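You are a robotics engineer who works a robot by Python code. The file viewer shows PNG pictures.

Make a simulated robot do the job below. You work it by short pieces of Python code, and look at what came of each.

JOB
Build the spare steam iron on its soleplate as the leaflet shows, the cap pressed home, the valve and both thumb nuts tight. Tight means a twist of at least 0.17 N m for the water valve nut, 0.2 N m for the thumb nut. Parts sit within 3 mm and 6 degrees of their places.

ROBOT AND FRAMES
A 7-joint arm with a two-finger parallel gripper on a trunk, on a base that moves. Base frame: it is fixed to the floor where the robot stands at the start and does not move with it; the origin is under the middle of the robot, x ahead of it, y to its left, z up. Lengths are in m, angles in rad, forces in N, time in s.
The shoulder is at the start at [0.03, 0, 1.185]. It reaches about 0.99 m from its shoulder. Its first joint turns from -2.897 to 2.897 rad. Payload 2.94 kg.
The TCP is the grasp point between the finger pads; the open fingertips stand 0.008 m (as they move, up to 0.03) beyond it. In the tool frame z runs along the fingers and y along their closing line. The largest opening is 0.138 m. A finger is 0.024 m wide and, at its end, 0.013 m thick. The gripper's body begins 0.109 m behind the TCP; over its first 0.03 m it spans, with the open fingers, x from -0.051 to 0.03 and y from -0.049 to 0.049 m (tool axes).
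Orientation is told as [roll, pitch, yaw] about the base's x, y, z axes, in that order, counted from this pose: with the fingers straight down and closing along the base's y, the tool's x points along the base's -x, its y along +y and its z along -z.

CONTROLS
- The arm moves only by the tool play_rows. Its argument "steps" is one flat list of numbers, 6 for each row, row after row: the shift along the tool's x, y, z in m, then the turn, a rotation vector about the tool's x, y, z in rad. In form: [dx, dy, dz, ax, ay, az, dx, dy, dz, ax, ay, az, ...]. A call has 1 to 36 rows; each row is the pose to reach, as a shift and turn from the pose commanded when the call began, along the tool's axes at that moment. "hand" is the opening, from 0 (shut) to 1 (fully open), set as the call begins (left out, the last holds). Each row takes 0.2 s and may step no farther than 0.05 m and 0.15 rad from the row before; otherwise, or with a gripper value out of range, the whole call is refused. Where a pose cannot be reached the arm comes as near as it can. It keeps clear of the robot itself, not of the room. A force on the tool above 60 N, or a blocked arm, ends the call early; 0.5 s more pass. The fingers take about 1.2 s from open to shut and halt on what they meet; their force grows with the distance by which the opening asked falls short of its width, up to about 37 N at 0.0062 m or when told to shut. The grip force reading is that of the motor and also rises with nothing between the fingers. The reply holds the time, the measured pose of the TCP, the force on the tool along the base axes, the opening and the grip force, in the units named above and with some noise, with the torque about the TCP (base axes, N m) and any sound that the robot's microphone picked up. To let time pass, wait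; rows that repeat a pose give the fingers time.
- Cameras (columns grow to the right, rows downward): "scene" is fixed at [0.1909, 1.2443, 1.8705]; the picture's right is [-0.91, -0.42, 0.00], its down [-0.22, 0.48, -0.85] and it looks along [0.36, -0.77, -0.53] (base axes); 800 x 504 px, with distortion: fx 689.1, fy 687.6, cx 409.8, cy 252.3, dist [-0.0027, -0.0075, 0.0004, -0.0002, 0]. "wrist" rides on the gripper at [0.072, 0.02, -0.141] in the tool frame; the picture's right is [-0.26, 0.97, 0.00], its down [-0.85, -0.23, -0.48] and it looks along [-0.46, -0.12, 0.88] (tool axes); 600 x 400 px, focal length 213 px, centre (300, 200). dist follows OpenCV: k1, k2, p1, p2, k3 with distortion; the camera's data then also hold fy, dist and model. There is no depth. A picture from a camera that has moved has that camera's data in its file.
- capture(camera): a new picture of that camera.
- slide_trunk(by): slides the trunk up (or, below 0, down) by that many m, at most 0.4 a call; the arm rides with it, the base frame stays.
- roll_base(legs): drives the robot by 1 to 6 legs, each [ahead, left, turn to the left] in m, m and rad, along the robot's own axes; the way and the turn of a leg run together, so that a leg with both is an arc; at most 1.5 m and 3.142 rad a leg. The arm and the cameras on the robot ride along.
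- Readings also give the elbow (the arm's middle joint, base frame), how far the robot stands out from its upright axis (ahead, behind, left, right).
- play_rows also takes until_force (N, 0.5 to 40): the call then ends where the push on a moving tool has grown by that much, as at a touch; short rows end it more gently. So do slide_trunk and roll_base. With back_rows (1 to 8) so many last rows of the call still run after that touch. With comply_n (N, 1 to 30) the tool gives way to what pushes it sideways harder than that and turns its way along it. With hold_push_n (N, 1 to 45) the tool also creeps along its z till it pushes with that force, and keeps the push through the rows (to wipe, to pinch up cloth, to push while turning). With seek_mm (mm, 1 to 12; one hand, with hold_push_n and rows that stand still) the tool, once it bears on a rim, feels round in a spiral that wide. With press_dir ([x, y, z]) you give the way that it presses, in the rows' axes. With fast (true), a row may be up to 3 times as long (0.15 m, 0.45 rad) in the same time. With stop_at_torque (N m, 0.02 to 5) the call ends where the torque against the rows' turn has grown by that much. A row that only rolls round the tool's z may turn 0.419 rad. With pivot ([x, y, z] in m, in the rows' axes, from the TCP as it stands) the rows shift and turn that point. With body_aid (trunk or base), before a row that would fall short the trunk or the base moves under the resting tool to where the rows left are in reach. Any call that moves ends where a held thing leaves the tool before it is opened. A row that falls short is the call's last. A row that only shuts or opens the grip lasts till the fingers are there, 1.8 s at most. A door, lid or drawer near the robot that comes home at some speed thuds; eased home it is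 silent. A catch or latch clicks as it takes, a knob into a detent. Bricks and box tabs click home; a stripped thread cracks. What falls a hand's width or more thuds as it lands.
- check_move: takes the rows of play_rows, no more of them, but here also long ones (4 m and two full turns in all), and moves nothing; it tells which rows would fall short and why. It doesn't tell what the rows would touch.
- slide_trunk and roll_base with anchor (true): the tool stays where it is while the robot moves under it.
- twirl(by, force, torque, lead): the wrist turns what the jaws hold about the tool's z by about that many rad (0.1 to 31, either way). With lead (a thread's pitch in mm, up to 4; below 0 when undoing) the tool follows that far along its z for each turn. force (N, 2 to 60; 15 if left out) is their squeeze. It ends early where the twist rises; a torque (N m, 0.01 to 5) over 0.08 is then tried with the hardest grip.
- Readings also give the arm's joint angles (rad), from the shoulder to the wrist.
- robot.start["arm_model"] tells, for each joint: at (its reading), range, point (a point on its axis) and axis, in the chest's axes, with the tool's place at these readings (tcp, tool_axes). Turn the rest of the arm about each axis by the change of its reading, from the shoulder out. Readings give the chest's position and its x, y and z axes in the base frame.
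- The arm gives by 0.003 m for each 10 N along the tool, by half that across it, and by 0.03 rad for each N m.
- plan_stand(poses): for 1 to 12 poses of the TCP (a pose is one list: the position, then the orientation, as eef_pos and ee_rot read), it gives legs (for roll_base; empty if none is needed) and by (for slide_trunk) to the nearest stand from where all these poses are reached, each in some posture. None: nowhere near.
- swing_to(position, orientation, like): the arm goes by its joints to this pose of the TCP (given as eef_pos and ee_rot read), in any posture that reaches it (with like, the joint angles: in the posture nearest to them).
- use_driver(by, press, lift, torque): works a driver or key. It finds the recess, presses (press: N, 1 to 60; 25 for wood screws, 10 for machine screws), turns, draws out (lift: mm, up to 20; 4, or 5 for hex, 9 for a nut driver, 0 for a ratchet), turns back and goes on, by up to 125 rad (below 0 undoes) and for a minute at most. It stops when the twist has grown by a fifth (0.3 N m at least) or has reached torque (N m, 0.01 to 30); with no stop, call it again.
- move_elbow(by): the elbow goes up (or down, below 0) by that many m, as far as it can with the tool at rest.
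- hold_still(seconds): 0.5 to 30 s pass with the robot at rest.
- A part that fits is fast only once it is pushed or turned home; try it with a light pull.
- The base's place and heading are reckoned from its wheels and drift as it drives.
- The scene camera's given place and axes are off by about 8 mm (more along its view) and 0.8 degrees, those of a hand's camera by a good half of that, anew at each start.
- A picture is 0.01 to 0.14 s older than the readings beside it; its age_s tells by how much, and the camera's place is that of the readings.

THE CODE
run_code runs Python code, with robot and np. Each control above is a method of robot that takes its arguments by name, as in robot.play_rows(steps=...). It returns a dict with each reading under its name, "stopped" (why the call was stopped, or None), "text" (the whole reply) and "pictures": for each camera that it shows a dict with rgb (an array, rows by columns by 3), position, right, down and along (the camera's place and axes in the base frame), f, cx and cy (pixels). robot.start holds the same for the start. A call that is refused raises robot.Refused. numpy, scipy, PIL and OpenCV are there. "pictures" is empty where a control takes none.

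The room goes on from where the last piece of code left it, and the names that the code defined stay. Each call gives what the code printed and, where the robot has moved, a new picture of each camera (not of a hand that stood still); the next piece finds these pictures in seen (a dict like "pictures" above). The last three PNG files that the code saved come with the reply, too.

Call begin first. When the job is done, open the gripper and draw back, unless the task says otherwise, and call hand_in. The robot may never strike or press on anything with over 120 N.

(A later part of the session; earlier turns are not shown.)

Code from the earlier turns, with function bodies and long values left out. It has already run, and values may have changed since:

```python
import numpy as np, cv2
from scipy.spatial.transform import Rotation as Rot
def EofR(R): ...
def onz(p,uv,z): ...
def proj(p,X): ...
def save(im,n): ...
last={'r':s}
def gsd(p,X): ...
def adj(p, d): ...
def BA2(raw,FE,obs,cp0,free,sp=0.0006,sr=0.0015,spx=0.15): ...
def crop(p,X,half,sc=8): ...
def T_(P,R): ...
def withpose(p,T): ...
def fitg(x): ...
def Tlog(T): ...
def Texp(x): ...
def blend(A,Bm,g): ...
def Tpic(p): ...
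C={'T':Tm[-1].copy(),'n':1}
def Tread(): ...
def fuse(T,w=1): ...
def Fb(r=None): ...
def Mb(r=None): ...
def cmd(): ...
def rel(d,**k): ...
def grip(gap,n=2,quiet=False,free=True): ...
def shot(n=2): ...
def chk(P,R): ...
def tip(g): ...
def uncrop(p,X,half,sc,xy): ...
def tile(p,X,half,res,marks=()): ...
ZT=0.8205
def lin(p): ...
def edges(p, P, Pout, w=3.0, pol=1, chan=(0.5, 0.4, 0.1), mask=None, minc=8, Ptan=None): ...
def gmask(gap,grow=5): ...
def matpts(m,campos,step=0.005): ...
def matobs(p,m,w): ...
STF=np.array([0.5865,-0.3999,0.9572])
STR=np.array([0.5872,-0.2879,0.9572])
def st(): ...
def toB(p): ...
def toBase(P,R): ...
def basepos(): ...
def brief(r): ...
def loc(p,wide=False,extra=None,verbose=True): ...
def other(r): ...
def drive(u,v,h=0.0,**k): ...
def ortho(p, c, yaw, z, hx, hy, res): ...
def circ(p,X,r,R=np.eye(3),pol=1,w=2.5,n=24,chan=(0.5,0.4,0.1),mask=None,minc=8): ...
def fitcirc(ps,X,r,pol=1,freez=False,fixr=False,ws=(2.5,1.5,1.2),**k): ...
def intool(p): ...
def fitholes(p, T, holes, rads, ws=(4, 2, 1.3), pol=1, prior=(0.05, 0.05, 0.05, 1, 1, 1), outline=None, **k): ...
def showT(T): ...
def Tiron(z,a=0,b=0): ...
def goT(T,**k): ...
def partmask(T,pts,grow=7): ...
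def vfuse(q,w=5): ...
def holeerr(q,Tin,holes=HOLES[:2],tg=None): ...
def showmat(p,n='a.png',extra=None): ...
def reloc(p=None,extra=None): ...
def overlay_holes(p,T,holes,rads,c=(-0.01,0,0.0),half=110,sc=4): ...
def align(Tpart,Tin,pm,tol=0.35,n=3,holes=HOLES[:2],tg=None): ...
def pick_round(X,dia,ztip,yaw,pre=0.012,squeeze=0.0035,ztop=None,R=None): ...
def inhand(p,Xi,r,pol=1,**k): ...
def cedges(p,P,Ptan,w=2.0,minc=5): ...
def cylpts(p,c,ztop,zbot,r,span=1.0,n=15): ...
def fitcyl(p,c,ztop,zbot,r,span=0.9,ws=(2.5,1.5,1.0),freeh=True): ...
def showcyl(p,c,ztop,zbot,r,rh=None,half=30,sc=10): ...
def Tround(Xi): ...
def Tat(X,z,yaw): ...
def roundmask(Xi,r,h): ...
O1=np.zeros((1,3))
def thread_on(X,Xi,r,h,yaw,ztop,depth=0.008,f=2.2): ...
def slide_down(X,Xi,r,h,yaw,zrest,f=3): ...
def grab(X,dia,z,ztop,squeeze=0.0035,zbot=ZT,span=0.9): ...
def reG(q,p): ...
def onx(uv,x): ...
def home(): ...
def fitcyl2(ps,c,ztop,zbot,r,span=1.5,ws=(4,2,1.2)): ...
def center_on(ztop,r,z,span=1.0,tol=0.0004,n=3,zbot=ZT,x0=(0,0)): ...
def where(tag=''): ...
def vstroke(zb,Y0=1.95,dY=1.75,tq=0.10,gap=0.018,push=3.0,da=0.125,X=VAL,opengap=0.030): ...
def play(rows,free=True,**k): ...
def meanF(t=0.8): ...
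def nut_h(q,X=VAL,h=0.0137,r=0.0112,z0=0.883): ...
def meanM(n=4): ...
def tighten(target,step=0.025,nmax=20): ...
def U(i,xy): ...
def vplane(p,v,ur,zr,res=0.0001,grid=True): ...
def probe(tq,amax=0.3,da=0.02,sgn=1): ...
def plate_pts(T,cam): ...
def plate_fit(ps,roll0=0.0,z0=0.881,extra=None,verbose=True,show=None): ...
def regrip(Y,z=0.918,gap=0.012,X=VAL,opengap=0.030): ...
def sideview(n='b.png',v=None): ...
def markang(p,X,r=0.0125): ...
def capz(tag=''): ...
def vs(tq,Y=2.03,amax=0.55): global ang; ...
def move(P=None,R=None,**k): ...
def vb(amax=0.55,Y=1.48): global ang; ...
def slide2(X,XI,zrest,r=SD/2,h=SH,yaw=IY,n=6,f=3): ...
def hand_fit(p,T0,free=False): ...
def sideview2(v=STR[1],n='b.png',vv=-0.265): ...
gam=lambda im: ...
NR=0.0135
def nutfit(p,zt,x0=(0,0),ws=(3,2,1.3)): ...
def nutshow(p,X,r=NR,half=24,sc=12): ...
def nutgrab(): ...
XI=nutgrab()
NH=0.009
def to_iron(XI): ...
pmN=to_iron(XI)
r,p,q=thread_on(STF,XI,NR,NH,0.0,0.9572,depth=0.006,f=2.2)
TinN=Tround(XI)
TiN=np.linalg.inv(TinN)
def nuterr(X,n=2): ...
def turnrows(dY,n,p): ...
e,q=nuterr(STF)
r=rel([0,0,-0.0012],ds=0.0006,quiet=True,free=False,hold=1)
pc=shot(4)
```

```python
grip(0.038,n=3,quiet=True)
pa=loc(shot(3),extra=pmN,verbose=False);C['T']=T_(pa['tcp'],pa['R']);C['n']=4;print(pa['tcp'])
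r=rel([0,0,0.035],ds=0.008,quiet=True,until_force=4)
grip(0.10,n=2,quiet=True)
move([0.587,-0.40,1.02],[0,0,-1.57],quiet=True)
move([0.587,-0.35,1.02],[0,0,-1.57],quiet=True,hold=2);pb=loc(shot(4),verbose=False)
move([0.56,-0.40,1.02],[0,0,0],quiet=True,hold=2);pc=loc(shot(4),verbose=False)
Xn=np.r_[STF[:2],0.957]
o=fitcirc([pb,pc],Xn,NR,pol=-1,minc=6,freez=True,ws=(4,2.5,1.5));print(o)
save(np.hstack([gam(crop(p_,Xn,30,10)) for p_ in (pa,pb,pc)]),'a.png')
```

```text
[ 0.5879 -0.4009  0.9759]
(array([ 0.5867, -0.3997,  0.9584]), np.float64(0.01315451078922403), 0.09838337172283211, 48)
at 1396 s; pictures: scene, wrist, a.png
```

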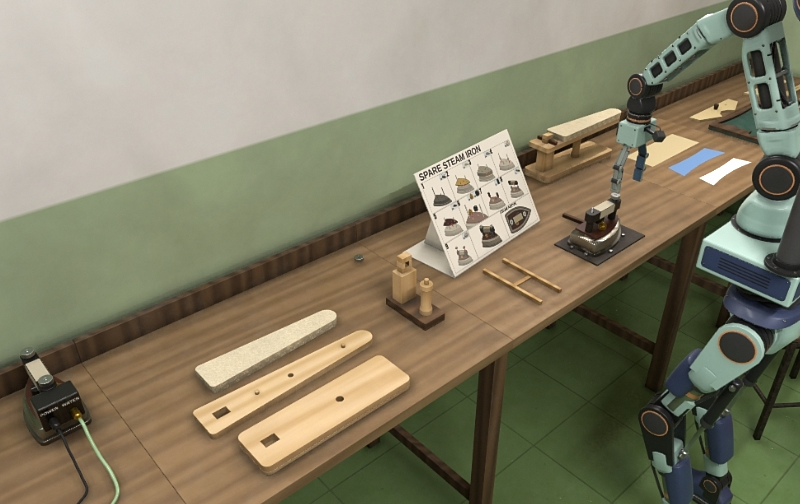

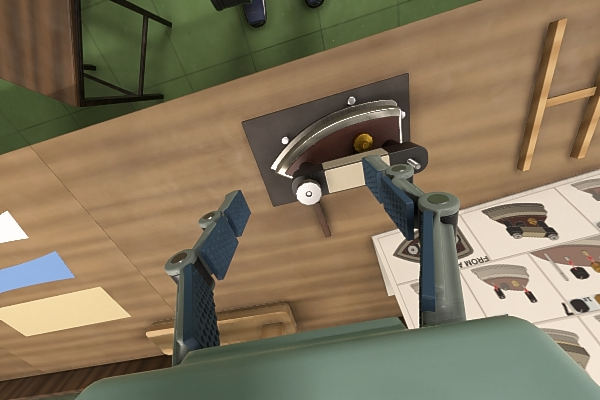

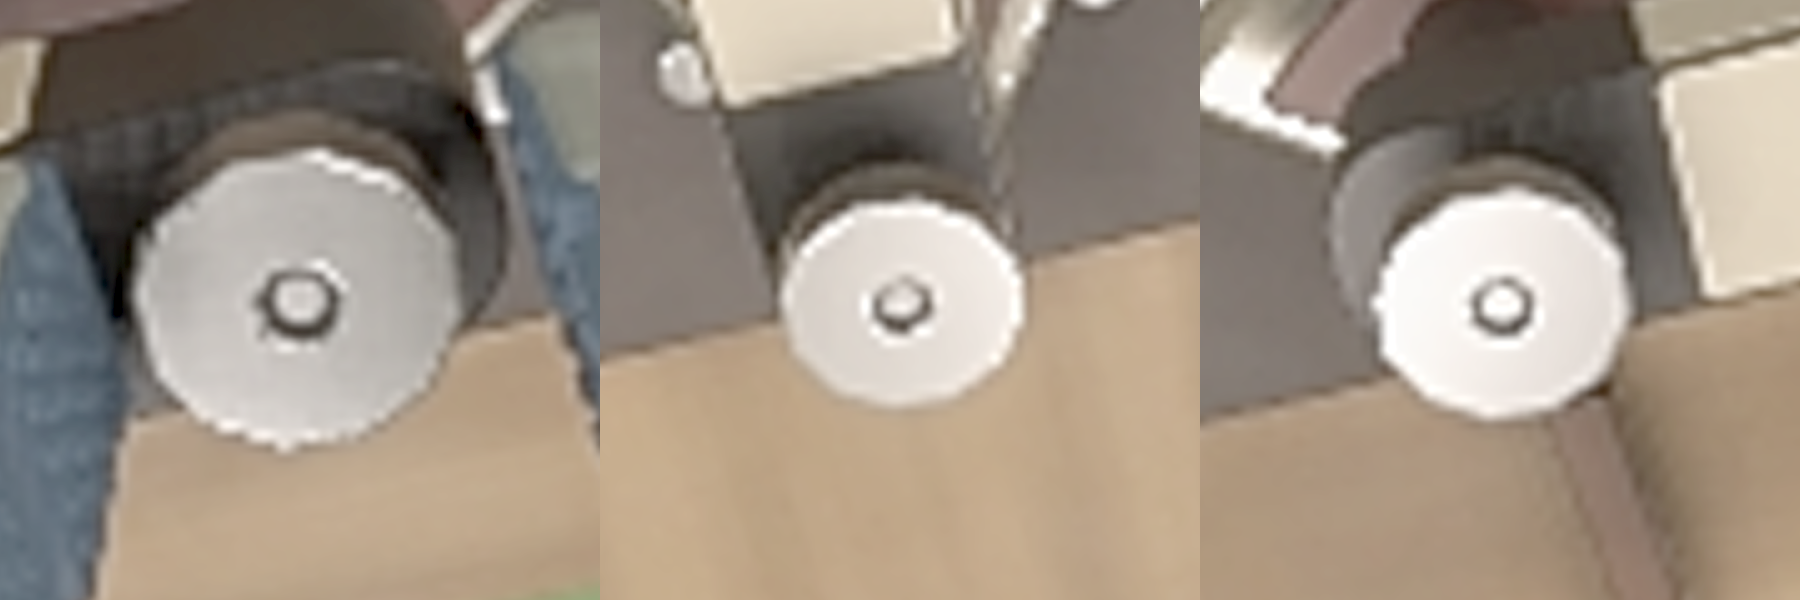

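```python
def nut_height(X,z0,show='a.png'):
    grip(0.038,n=2,quiet=True)
    q=loc(shot(2),extra=pmN,verbose=False);C['T']=T_(q['tcp'],q['R']);C['n']=4
    move([X[0],X[1],1.015],ds=0.01,quiet=True,until_force=4)
    grip(0.10,n=2,quiet=True)
    y=EofR(cmd()[1])[2]
    if abs(y)>1.8: move([X[0],X[1],1.02],[0,0,-1.57 if last['r']['joint angles'][6]>0 else 0.8],quiet=True)
    move([X[0],X[1]+(0.05 if X[1]<-0.35 else -0.05),1.02],[0,0,-0.8],quiet=True,hold=2);pb=loc(shot(4),verbose=False)
    move([X[0]-0.03,X[1],1.02],[0,0,0.3],quiet=True,hold=2);pc=loc(shot(4),verbose=False)
    Xn=np.r_[X[:2],z0]
    o=fitcirc([pb,pc],Xn,NR,pol=-1,minc=6,freez=True,ws=(4,2.5,1.5));print('nut top',o)
    save(np.hstack([gam(crop(p_,Xn,30,10)) for p_ in (pb,pc)]),show)
    return o[0][2]
def onto_nut(X,ztop,Y=0.3,up=0.0025):
    grip(0.036,n=2,quiet=True)
    move([X[0],X[1],1.0],[0,0,Y],quiet=True,hold=1)
    q=loc(shot(2),extra=pmN,verbose=False);vfuse(q,6)
    z=ztop-NH+up+0.0296
    r=move([X[0],X[1],z],ds=0.004,until_force=3,quiet=True,free=False)
    if r['stopped']: raise Exception('touch')
    for i in range(3):
        q=loc(shot(2),extra=pmN,verbose=False);e=q['tcp']-[X[0],X[1],z]
        if np.abs(e[:2]).max()<0.0004 and abs(e[2])<0.0008: break
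        vfuse(q,8);move([X[0],X[1],z],quiet=True,free=False,hold=1)
    print('at',(e*1000).round(2))
onto_nut(STF,0.9584)
r=other(robot.twirl(by=12.57,force=15,torque=0.08,lead=1.25));print(r['text'][:700])
zt=nut_height(STF,0.956)
```

```text
at [0.15 0.39 0.17]
t 1437.3 pos [ 0.587  -0.3995  0.9794] rot [-0.006  0.007 -2.855] F [0.  0.7 1. ] M [ 0.01 -0.02  0.  ] gap 0.0405 gf 0.0 stop 
base [ 0.1329 -0.3589  1.1957 -0.011 ] elbow [0.2324, -0.3894, 1.4881] q [-0.56, 0.574, -0.791, 2.047, 0.607, 0.761, 2.238] out [0.551, 0.283, 0.283, 0.283] trunk [-0.417, 0.037]
time: 1437.3
eef_pos: [0.3942, -0.5971, 0.9794]
ee_rot: [-0.006, 0.007, 3.038]
wrist_force: [0.3, 0.6, 1.0]
mean force: [0.12, -0.17, -0.16]
moment: [0.0, -0.02, 0.0]
finger_gap: 0.0405
grip_force: 0.0
joint angles: [-0.56, 0.574, -0.791, 2.047, 0.607, 0.761, 2.238]
elbow: [0.2324, -0.3894, 1.4881]
trunk travel left (down, up): [-0.417, 0.037]
robot x, y, heading: [-0.0086, -0.3848, -0.4]
stands out: [0.551, 0.283, 0.283, 0.283]
chest position: [-0.0103, -0.3868, 1.1957]
chest axes: [[0.9205, -0.3907, 0.0], [0.3907, 0.9205, 0.0], [0.0, 0.0, 1.0]]
fingers rolled: 12.566
strokes: 5
nut top (array([ 0.5867, -0.3997,  0.9565]), np.float64(0.013156165552796834), 0.1156662789391458, 48)
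at 1448 s; pictures: scene, wrist, a.png
```

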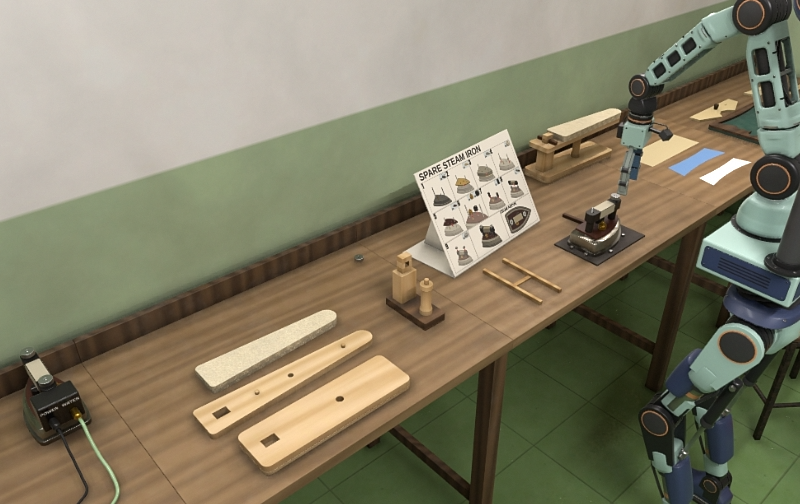

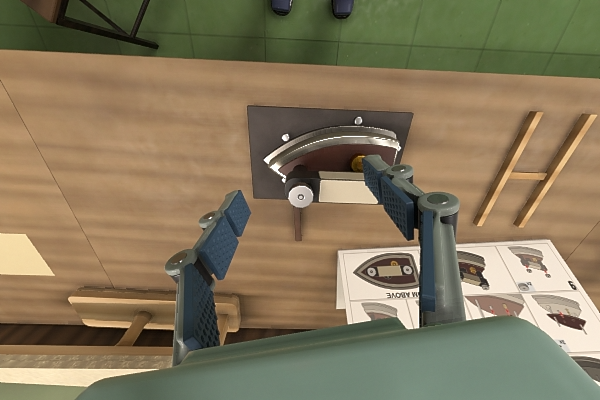

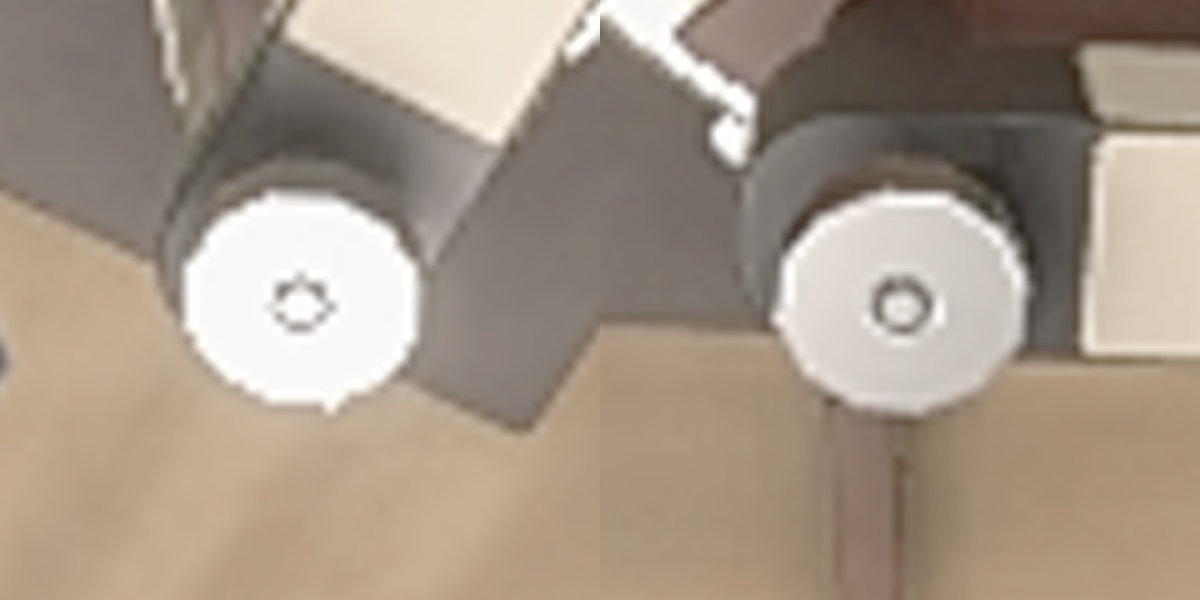

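```python
def tw(by,tq,force=15):
    r=robot.twirl(by=by,force=force,torque=tq,lead=1.0);last['r']=r;C['T']=Tread();C['n']=1
    t=r['text'];print('t',r['time'],'z',r['eef_pos'][2],'F',r['wrist_force'],'|',t[t.find('fingers rolled'):].replace('\n','; '),'|',r['stopped'],[l for l in t.split('\n') if 'heard' in l]);return r
onto_nut(STF,zt,up=0.003)
r=tw(25,0.08)
zt=nut_height(STF,0.9525)
```

```text
at [-0.17 -0.04 -0.  ]
t 1487.3 z 0.979 F [0.5, 0.1, 1.1] | fingers rolled: 9.721; strokes: 5; stopped: the twist at the wrist rose to the torque asked for | the twist at the wrist rose to the torque asked for []
nut top (array([ 0.5867, -0.3997,  0.955 ]), np.float64(0.013162756942621293), 0.09597355205916516, 48)
at 1498 s; pictures: scene, wrist, a.png
```

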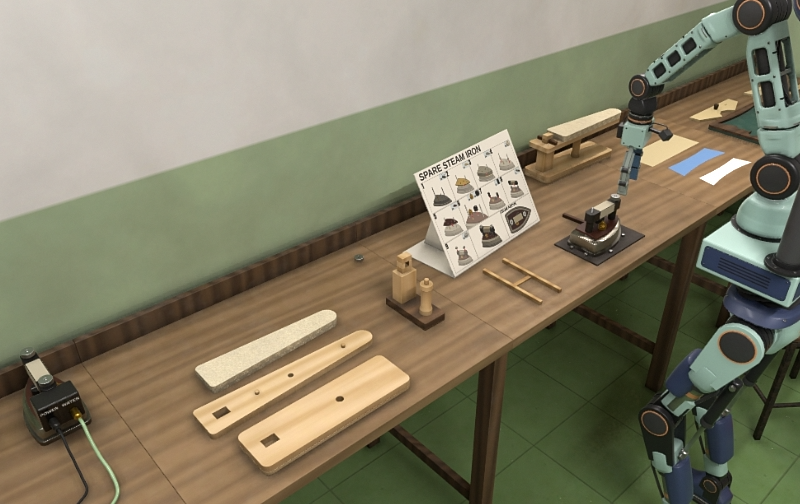

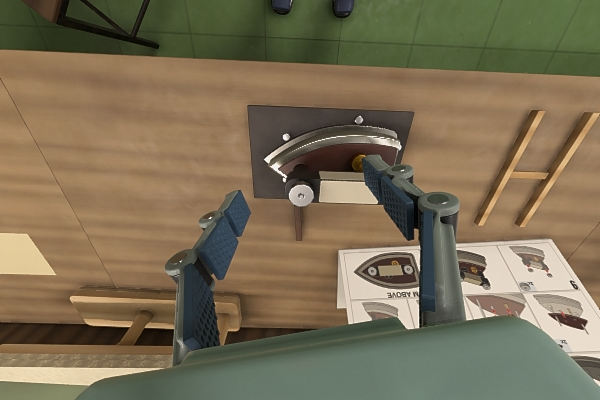

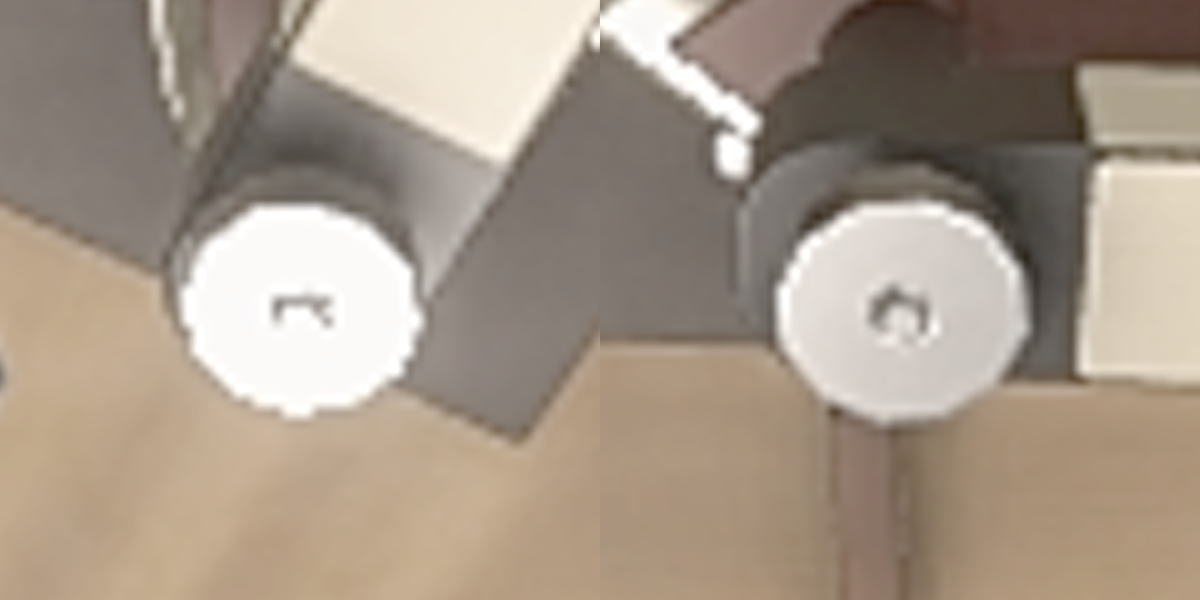

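```python
NH=0.013;NR=0.01316
grip(0.06,n=2,quiet=True)
move([0.58,-0.36,1.10],[0,0,0],quiet=True)
home()
drive(0.14,0.50)
drive(0.31,0.49)
move([0.88,0.40,1.10],[0,0,0],quiet=True)
move([0.93,0.25,0.98],[0,0,0],quiet=True,hold=2,ds=0.02)
p1=shot(3)
save(crop(p1,np.r_[0.98,0.225,0.833],50,8),'a.png');print(proj(p1,np.r_[0.98,0.225,0.833]))
```

```text
t 1508.4 pos [0.5745 0.4939 1.1191] rot [0.    0.    0.012] F [ 1.4 -0.3 -0.5] M [-0.   -0.04  0.01] gap 0.0598 gf 0.2 stop 
base [0.1362 0.4849 1.1961 0.0042] elbow [0.4319, 0.3556, 1.5468] q [-0.187, 0.169, -0.192, 1.957, 0.038, 1.021, -0.031] out [0.49, 0.283, 0.283, 0.283] trunk [-0.417, 0.037]
drive took 7.9 for 0.859
t 1510.2 pos [0.7444 0.4963 1.1203] rot [ 0.001 -0.     0.01 ] F [ 0.2 -0.8 -0.4] M [-0.03  0.02 -0.02] gap 0.0598 gf 0.0 stop 
base [0.3055 0.4898 1.1961 0.0014] elbow [0.5913, 0.2988, 1.548] q [-0.187, 0.169, -0.192, 1.957, 0.038, 1.021, -0.031] out [0.49, 0.283, 0.283, 0.283] trunk [-0.417, 0.037]
drive took 1.8 for 0.174
[293.7614 184.526 ]
at 1514 s; pictures: scene, wrist, a.png
```

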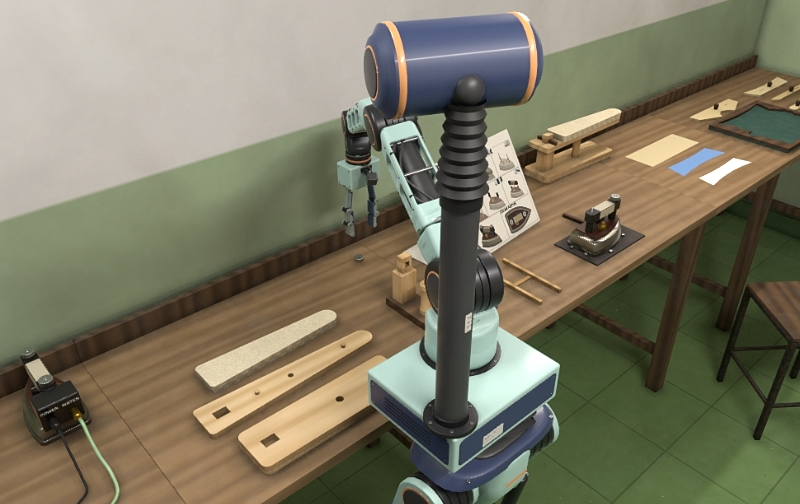

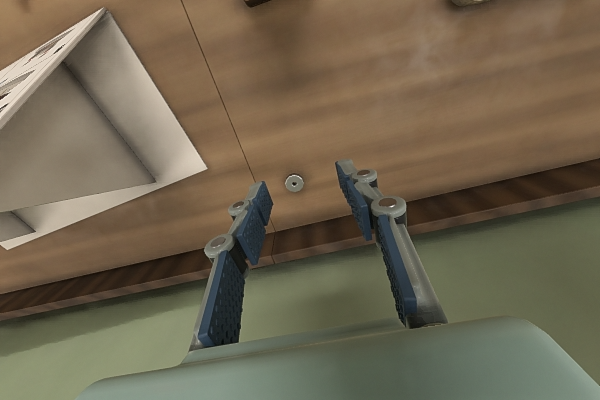

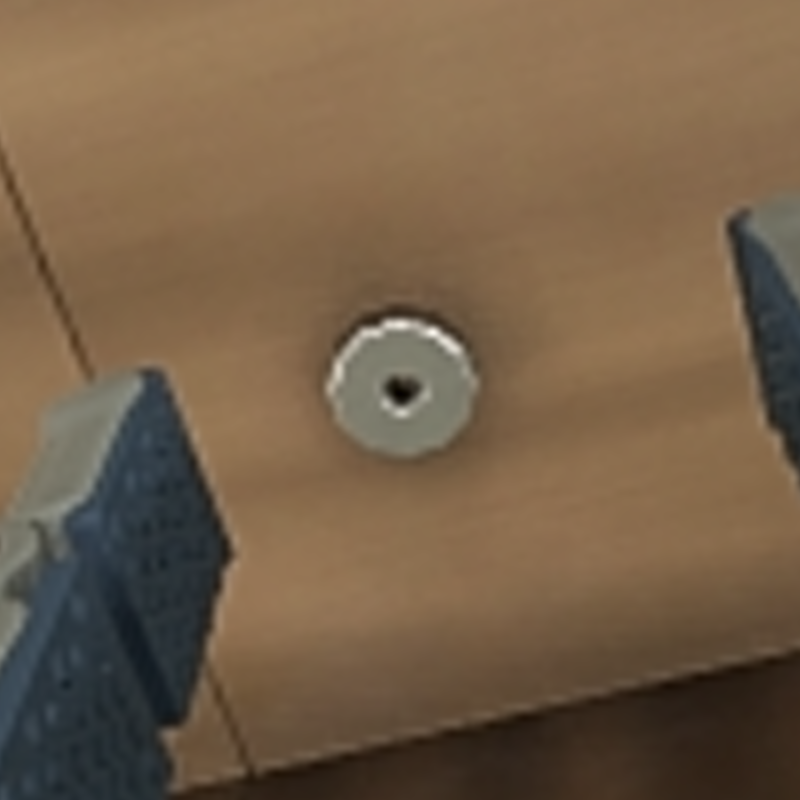

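```python
N2=onz(p1,np.array([294,183]),ZT+NH);print(N2)
grip(0.06,n=2,quiet=True)
move([0.98,0.37,0.91],[0,0,0],quiet=True,hold=2,ds=0.015);p2=shot(4)
move([0.98,0.30,0.91],[0,0,0],quiet=True,hold=2,ds=0.015);p3=shot(4)
grip(0.040,n=2,quiet=True)
move([N2[0],N2[1],0.90],[0,0,0],quiet=True,hold=1,ds=0.015)
move([N2[0],N2[1],0.872],[0,0,0],quiet=True,hold=2,ds=0.006);p4=shot(4)
o=fitcirc([p1,p2,p4],N2,0.0133,pol=1,chan=(1,-1,0),minc=3,freez=True,ws=(4,2.5,1.5));print(o)
o=fitcirc([p1,p2,p4],N2,0.0133,pol=-1,chan=(0,0,1),minc=5,freez=True,ws=(4,2.5,1.5));print(o)
save(gam(np.hstack([crop(p,N2,25,12) for p in (p2,p3,p4)])),'a.png')
```

```text
[0.9775 0.2261 0.8335]
(array([0.9782, 0.2261, 0.8338]), np.float64(0.013206521494503581), 0.2555501535795797, 64)
(array([0.978 , 0.2261, 0.8334]), np.float64(0.01319621413868346), 0.30223490099038397, 72)
at 1523 s; pictures: scene, wrist, a.png
```

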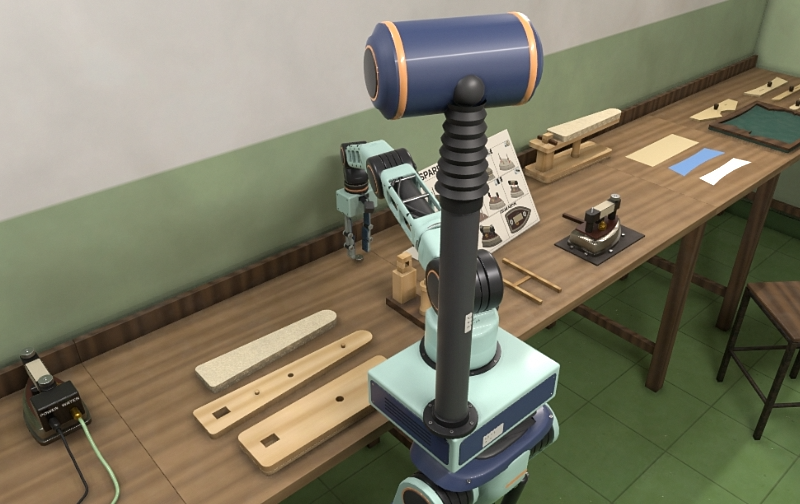

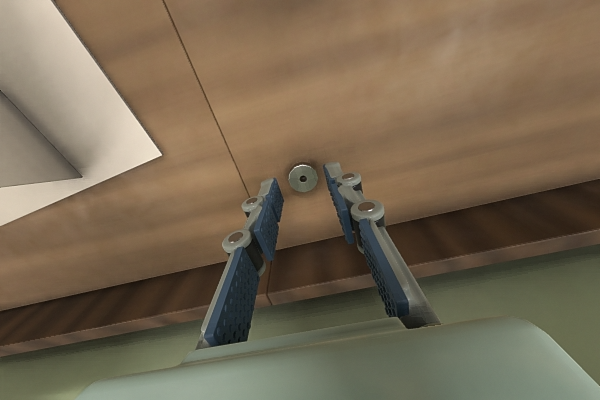

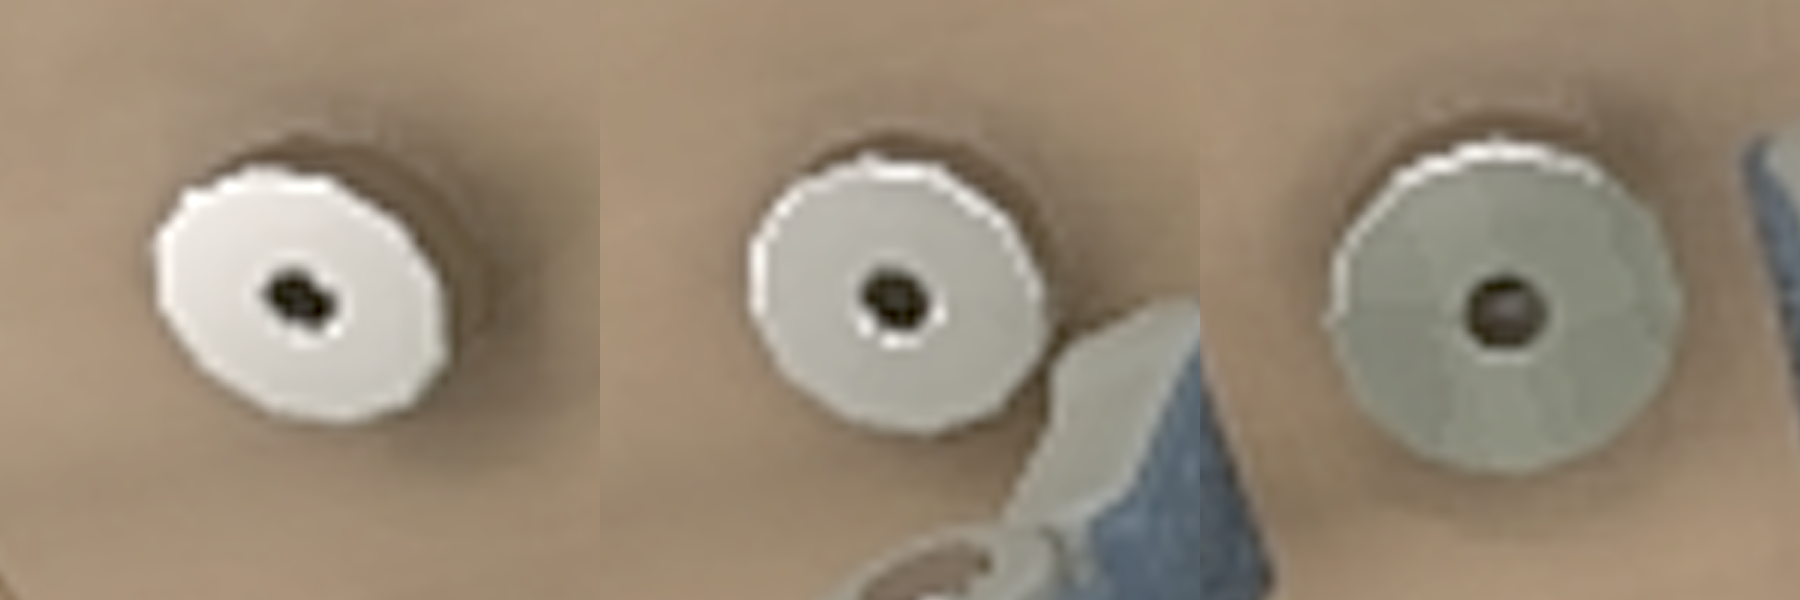

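```python
pb=shot(3);zt=0.5*(pb['tcp'][2]+cmd()[0][2])
o=nutfit(pb,zt-ZT-NH);print(o)
X=cmd()[0][:2]+(cmd()[1]@np.r_[o[0][:2],0])[:2]
r=move([X[0],X[1],0.853],ds=0.003,until_force=3,free=False,quiet=True,hold=1);print(r['stopped'])
pb=shot(3);zt=0.5*(pb['tcp'][2]+cmd()[0][2]);o=nutfit(pb,zt-ZT-NH);print(o,zt)
if np.abs(o[0][:2]).max()>0.0005:
    X=cmd()[0][:2]+(cmd()[1]@np.r_[o[0][:2],0])[:2];move([X[0],X[1],0.853],free=False,quiet=True,hold=2)
r=grip(0.0225,n=4)
pb=shot(3);zt=0.5*(pb['tcp'][2]+cmd()[0][2])
o=nutfit(pb,zt-ZT-NH);print(o,zt)
rel([0,0,0.03],ds=0.005,hold=2)
pc=shot(3);o2=nutfit(pc,zt-ZT-NH,o[0][:2]);print(o2)
save(np.hstack([nutshow(pb,o[0],o[1]),nutshow(pc,o2[0],o2[1])]),'a.png')
XI=np.r_[o2[0][:2],zt-ZT];print(XI)
move([0.96,0.27,0.96],ds=0.015,quiet=True)
pmN=to_iron(XI)
```

```text
(array([0.0005, 0.0005, 0.0386]), np.float64(0.013113762105661099), 0.12125777096921958, 24)
None
(array([-0.0008,  0.0001,  0.0197]), np.float64(0.013205027722782663), 0.12609727930721615, 24) 0.8531510308861134
t 1526.2 pos [0.9791 0.2273 0.8527] rot [ 0.004 -0.002  0.   ] F [-1.3 -0.7  1.2] M [ 0.01  0.02 -0.01] gap 0.0248 gf 10.9 stop 
(array([-0.0002,  0.0003,  0.0195]), np.float64(0.013008159051943663), 0.09583904719544739, 10) 0.8530365788218292
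t 1528.1 pos [0.9776 0.2276 0.8829] rot [ 0.004 -0.002  0.   ] F [ 0.1  0.9 -0.6] M [0.   0.02 0.03] gap 0.0248 gf 10.7 stop 
(array([-0.0001, -0.    ,  0.0195]), np.float64(0.013085192963923867), 0.058652287723023215, 11)
[-0.0001 -0.      0.0325]
t 1536.0 pos [0.5813 0.4899 1.1212] rot [-0.004 -0.005 -0.008] F [-0.4  0.2  0.3] M [ 0.02 -0.11  0.03] gap 0.0248 gf 10.4 stop 
base [0.1399 0.4907 1.1968 0.0007] elbow [0.4397, 0.3585, 1.5444] q [-0.185, 0.175, -0.201, 1.95, 0.037, 1.019, -0.023] out [0.49, 0.283, 0.283, 0.283] trunk [-0.417, 0.037]
drive took 1.2 for 0.167
t 1543.9 pos [ 0.5905 -0.3651  1.1193] rot [-0.002 -0.001 -0.006] F [-0.7  1.1 -0.6] M [ 0.02 -0.01  0.01] gap 0.0248 gf 11.4 stop 
base [ 0.147  -0.3678  1.196   0.0039] elbow [0.1232, -0.4371, 1.5438] q [-0.185, 0.176, -0.201, 1.948, 0.037, 1.023, -0.024] out [0.493, 0.283, 0.283, 0.283] trunk [-0.417, 0.037]
drive took 7.9 for 0.871
loc d(mrad,mm) [ -0.13   0.13  -7.74 -11.81  -6.06  -0.51] n [7, 44, 25, 25] med 0.073
loc d(mrad,mm) [-0.12  0.13 -0.04 -0.    0.   -0.51] n [7, 44, 25, 25] med 0.067
[ 0.1348 -0.3703  1.196  -0.0039]
at 1545 s; pictures: scene, wrist, a.png
```

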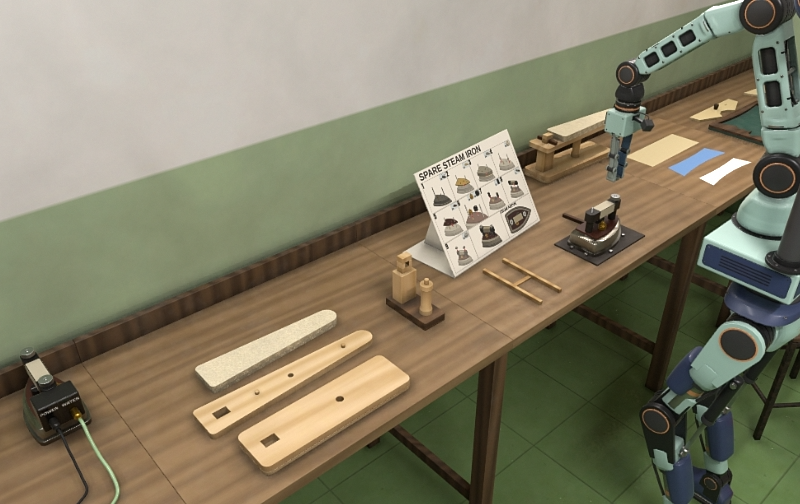

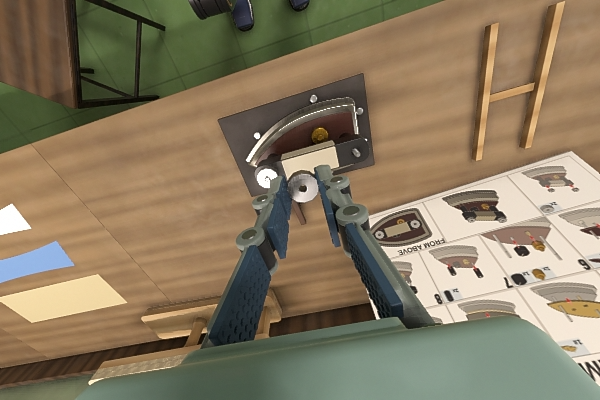

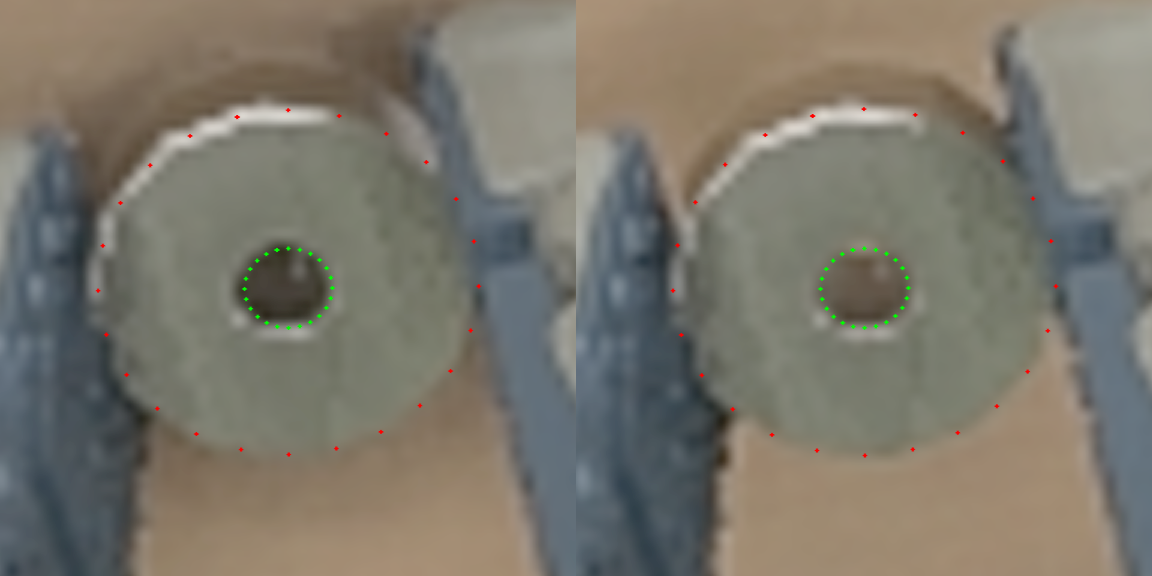

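```python
TinN=Tround(XI);TiN=np.linalg.inv(TinN)
r,p,q=thread_on(STR,XI,NR,NH,0.0,0.9572,depth=0.014,f=2.2)
print(r['stopped'],Fb())
save(nutshow(p,np.r_[XI[:2],XI[2]-NH],half=36),'a.png')
```

```text
loc d(mrad,mm) [-0.02 -0.21 -0.19  1.    0.15  0.58] n [13, 44, 18, 16] med 0.059
   err [[1.48, 0.57, -0.24]]
loc d(mrad,mm) [ 0.3  -0.1   0.29  0.34  0.74 -0.74] n [13, 44, 18, 16] med 0.065
   err [[0.07, 0.39, -0.39]]
loc d(mrad,mm) [-0.01 -0.17  0.26  0.7  -0.19 -0.5 ] n [12, 44, 19, 16] med 0.051
   err [[-0.62, -0.31, 0.37]]
t 1553.7 pos [ 0.5856 -0.2875  0.9799] rot [ 0.    -0.002  0.005] F [-1.1 -0.9 -1.3] M [-0.03  0.03  0.03] gap 0.0248 gf 10.8 stop stopped in row 20: the force on the tool changed by as much as was ask
loc d(mrad,mm) [ 0.11  0.01 -0.85  0.69  0.07 -0.14] n [3, 44, 18, 17] med 0.066
at [[ -0.27   0.1  -10.01]]
stopped in row 20: the force on the tool changed by as much as was asked; the commanded pose now lies on the row's line, as far along as the tool got [-1.1245 -0.9249 -1.3   ]
at 1554 s; pictures: scene, wrist, a.png
```

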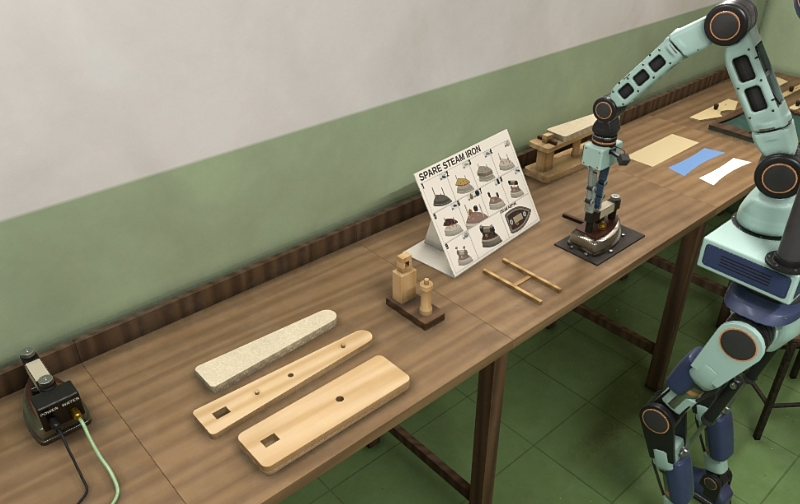

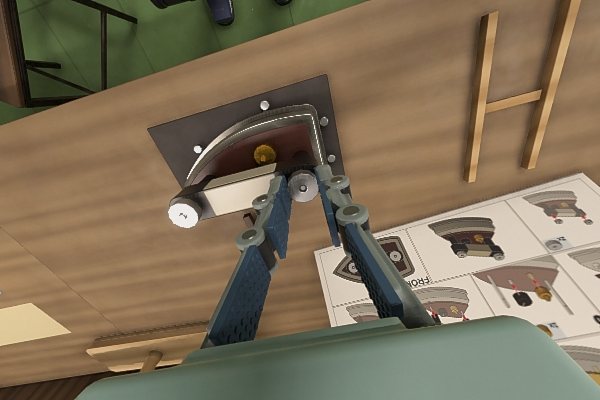

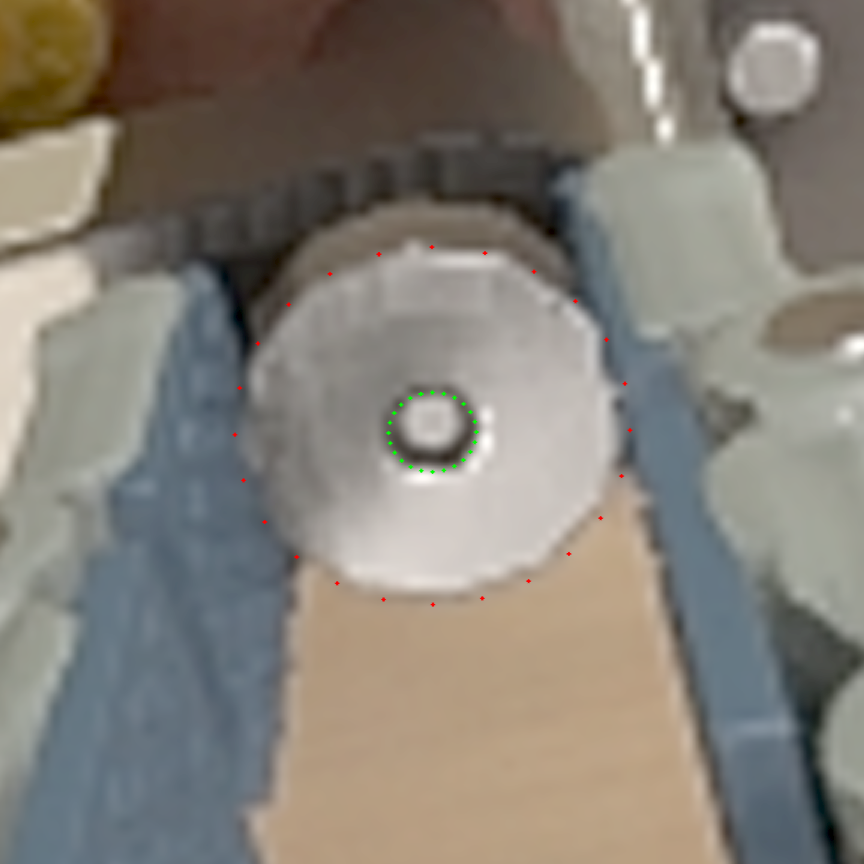

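```python
q=nuterr(STR)[1];C['T']=T_(q['tcp'],q['R']);C['n']=4
r=play([np.zeros(6)]*3,hold_push_n=3,free=False);print(nuterr(STR)[0],Fb())
for i in range(2):
    q=nuterr(STR)[1];C['T']=T_(q['tcp'],q['R']);C['n']=4
    r=play(turnrows(1.5,13,XI),hold_push_n=3,stop_at_torque=0.12,free=False);e,q=nuterr(STR);print(e,Fb(),Mb(),r['stopped'],EofR(q['R']))
C['T']=T_(q['tcp'],q['R']);C['n']=4
r=rel([0,0,0.0025],ds=0.0006,quiet=True,free=False,hold=2);e,q=nuterr(STR);print('pull',e,Fb())
r=rel([0,0,-0.0012],ds=0.0006,quiet=True,free=False,hold=1)
zr=nut_height(STR,0.959)
```

```text
[ -0.29   0.16 -10.01] [-2.0572  1.7228  5.7   ]
[  0.38   0.41 -10.06] [-2.2844  2.4963  3.1   ] [ 0.0486 -0.0116  0.02  ] None [-0.0001  0.0038 -1.4975]
[  0.44   0.01 -10.66] [0.4667 1.1842 2.2   ] [ 0.1065 -0.0192  0.03  ] None [-0.0047  0.0001 -2.9971]
pull [  0.36  -0.05 -10.62] [ 1.9979  2.1768 -2.2   ]
nut top (array([ 0.5874, -0.288 ,  0.9573]), np.float64(0.013238604278635654), 0.1723908831247571, 48)
at 1573 s; pictures: scene, wrist, a.png
```

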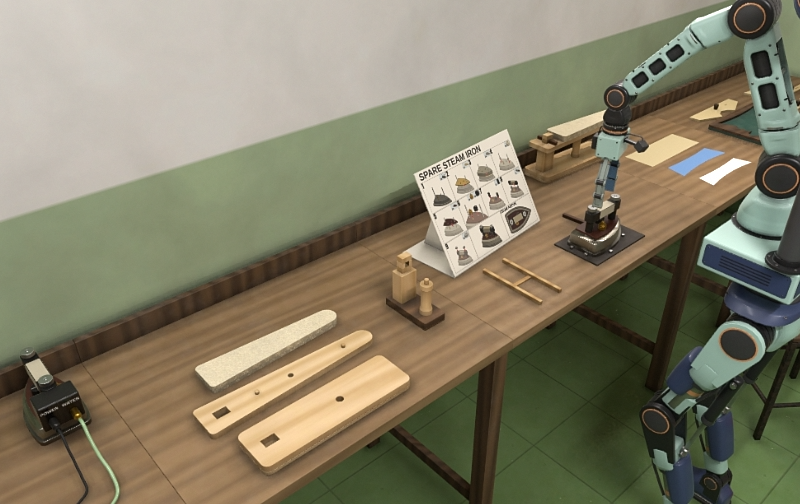

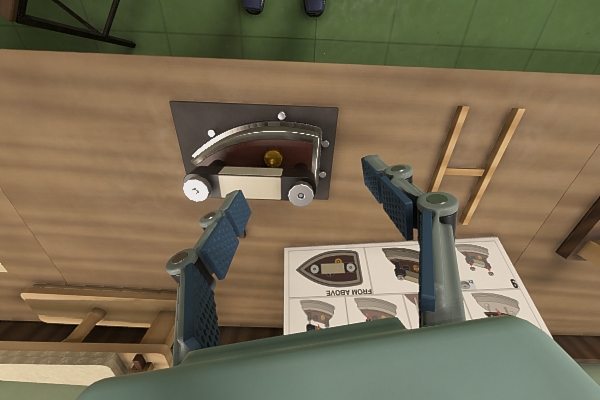

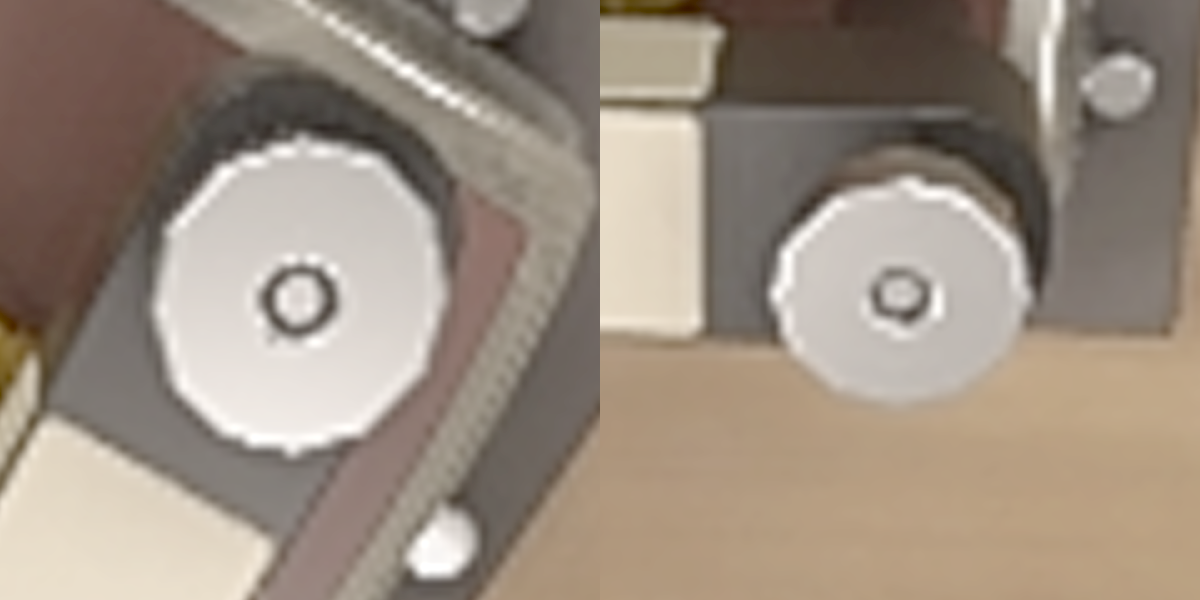

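```python
onto_nut(STR,0.958,up=0.005)
r=tw(28,0.08)
zr=nut_height(STR,0.955)
grip(0.138,n=2,quiet=True)
move([0.58,-0.25,1.04],[0,0,-1.57],quiet=True)
psv=sideview2()
```

```text
at [-0.14  0.1   0.37]
t 1649.8 z 0.9763 F [-0.4, 0.5, -0.3] | fingers rolled: 21.485; strokes: 9; stopped: the twist at the wrist rose to the torque asked for | the twist at the wrist rose to the torque asked for []
nut top (array([ 0.587 , -0.2879,  0.9553]), np.float64(0.01314160913485433), 0.15593875385904804, 48)
at 1675 s; pictures: scene, wrist, a.png, b.png
```

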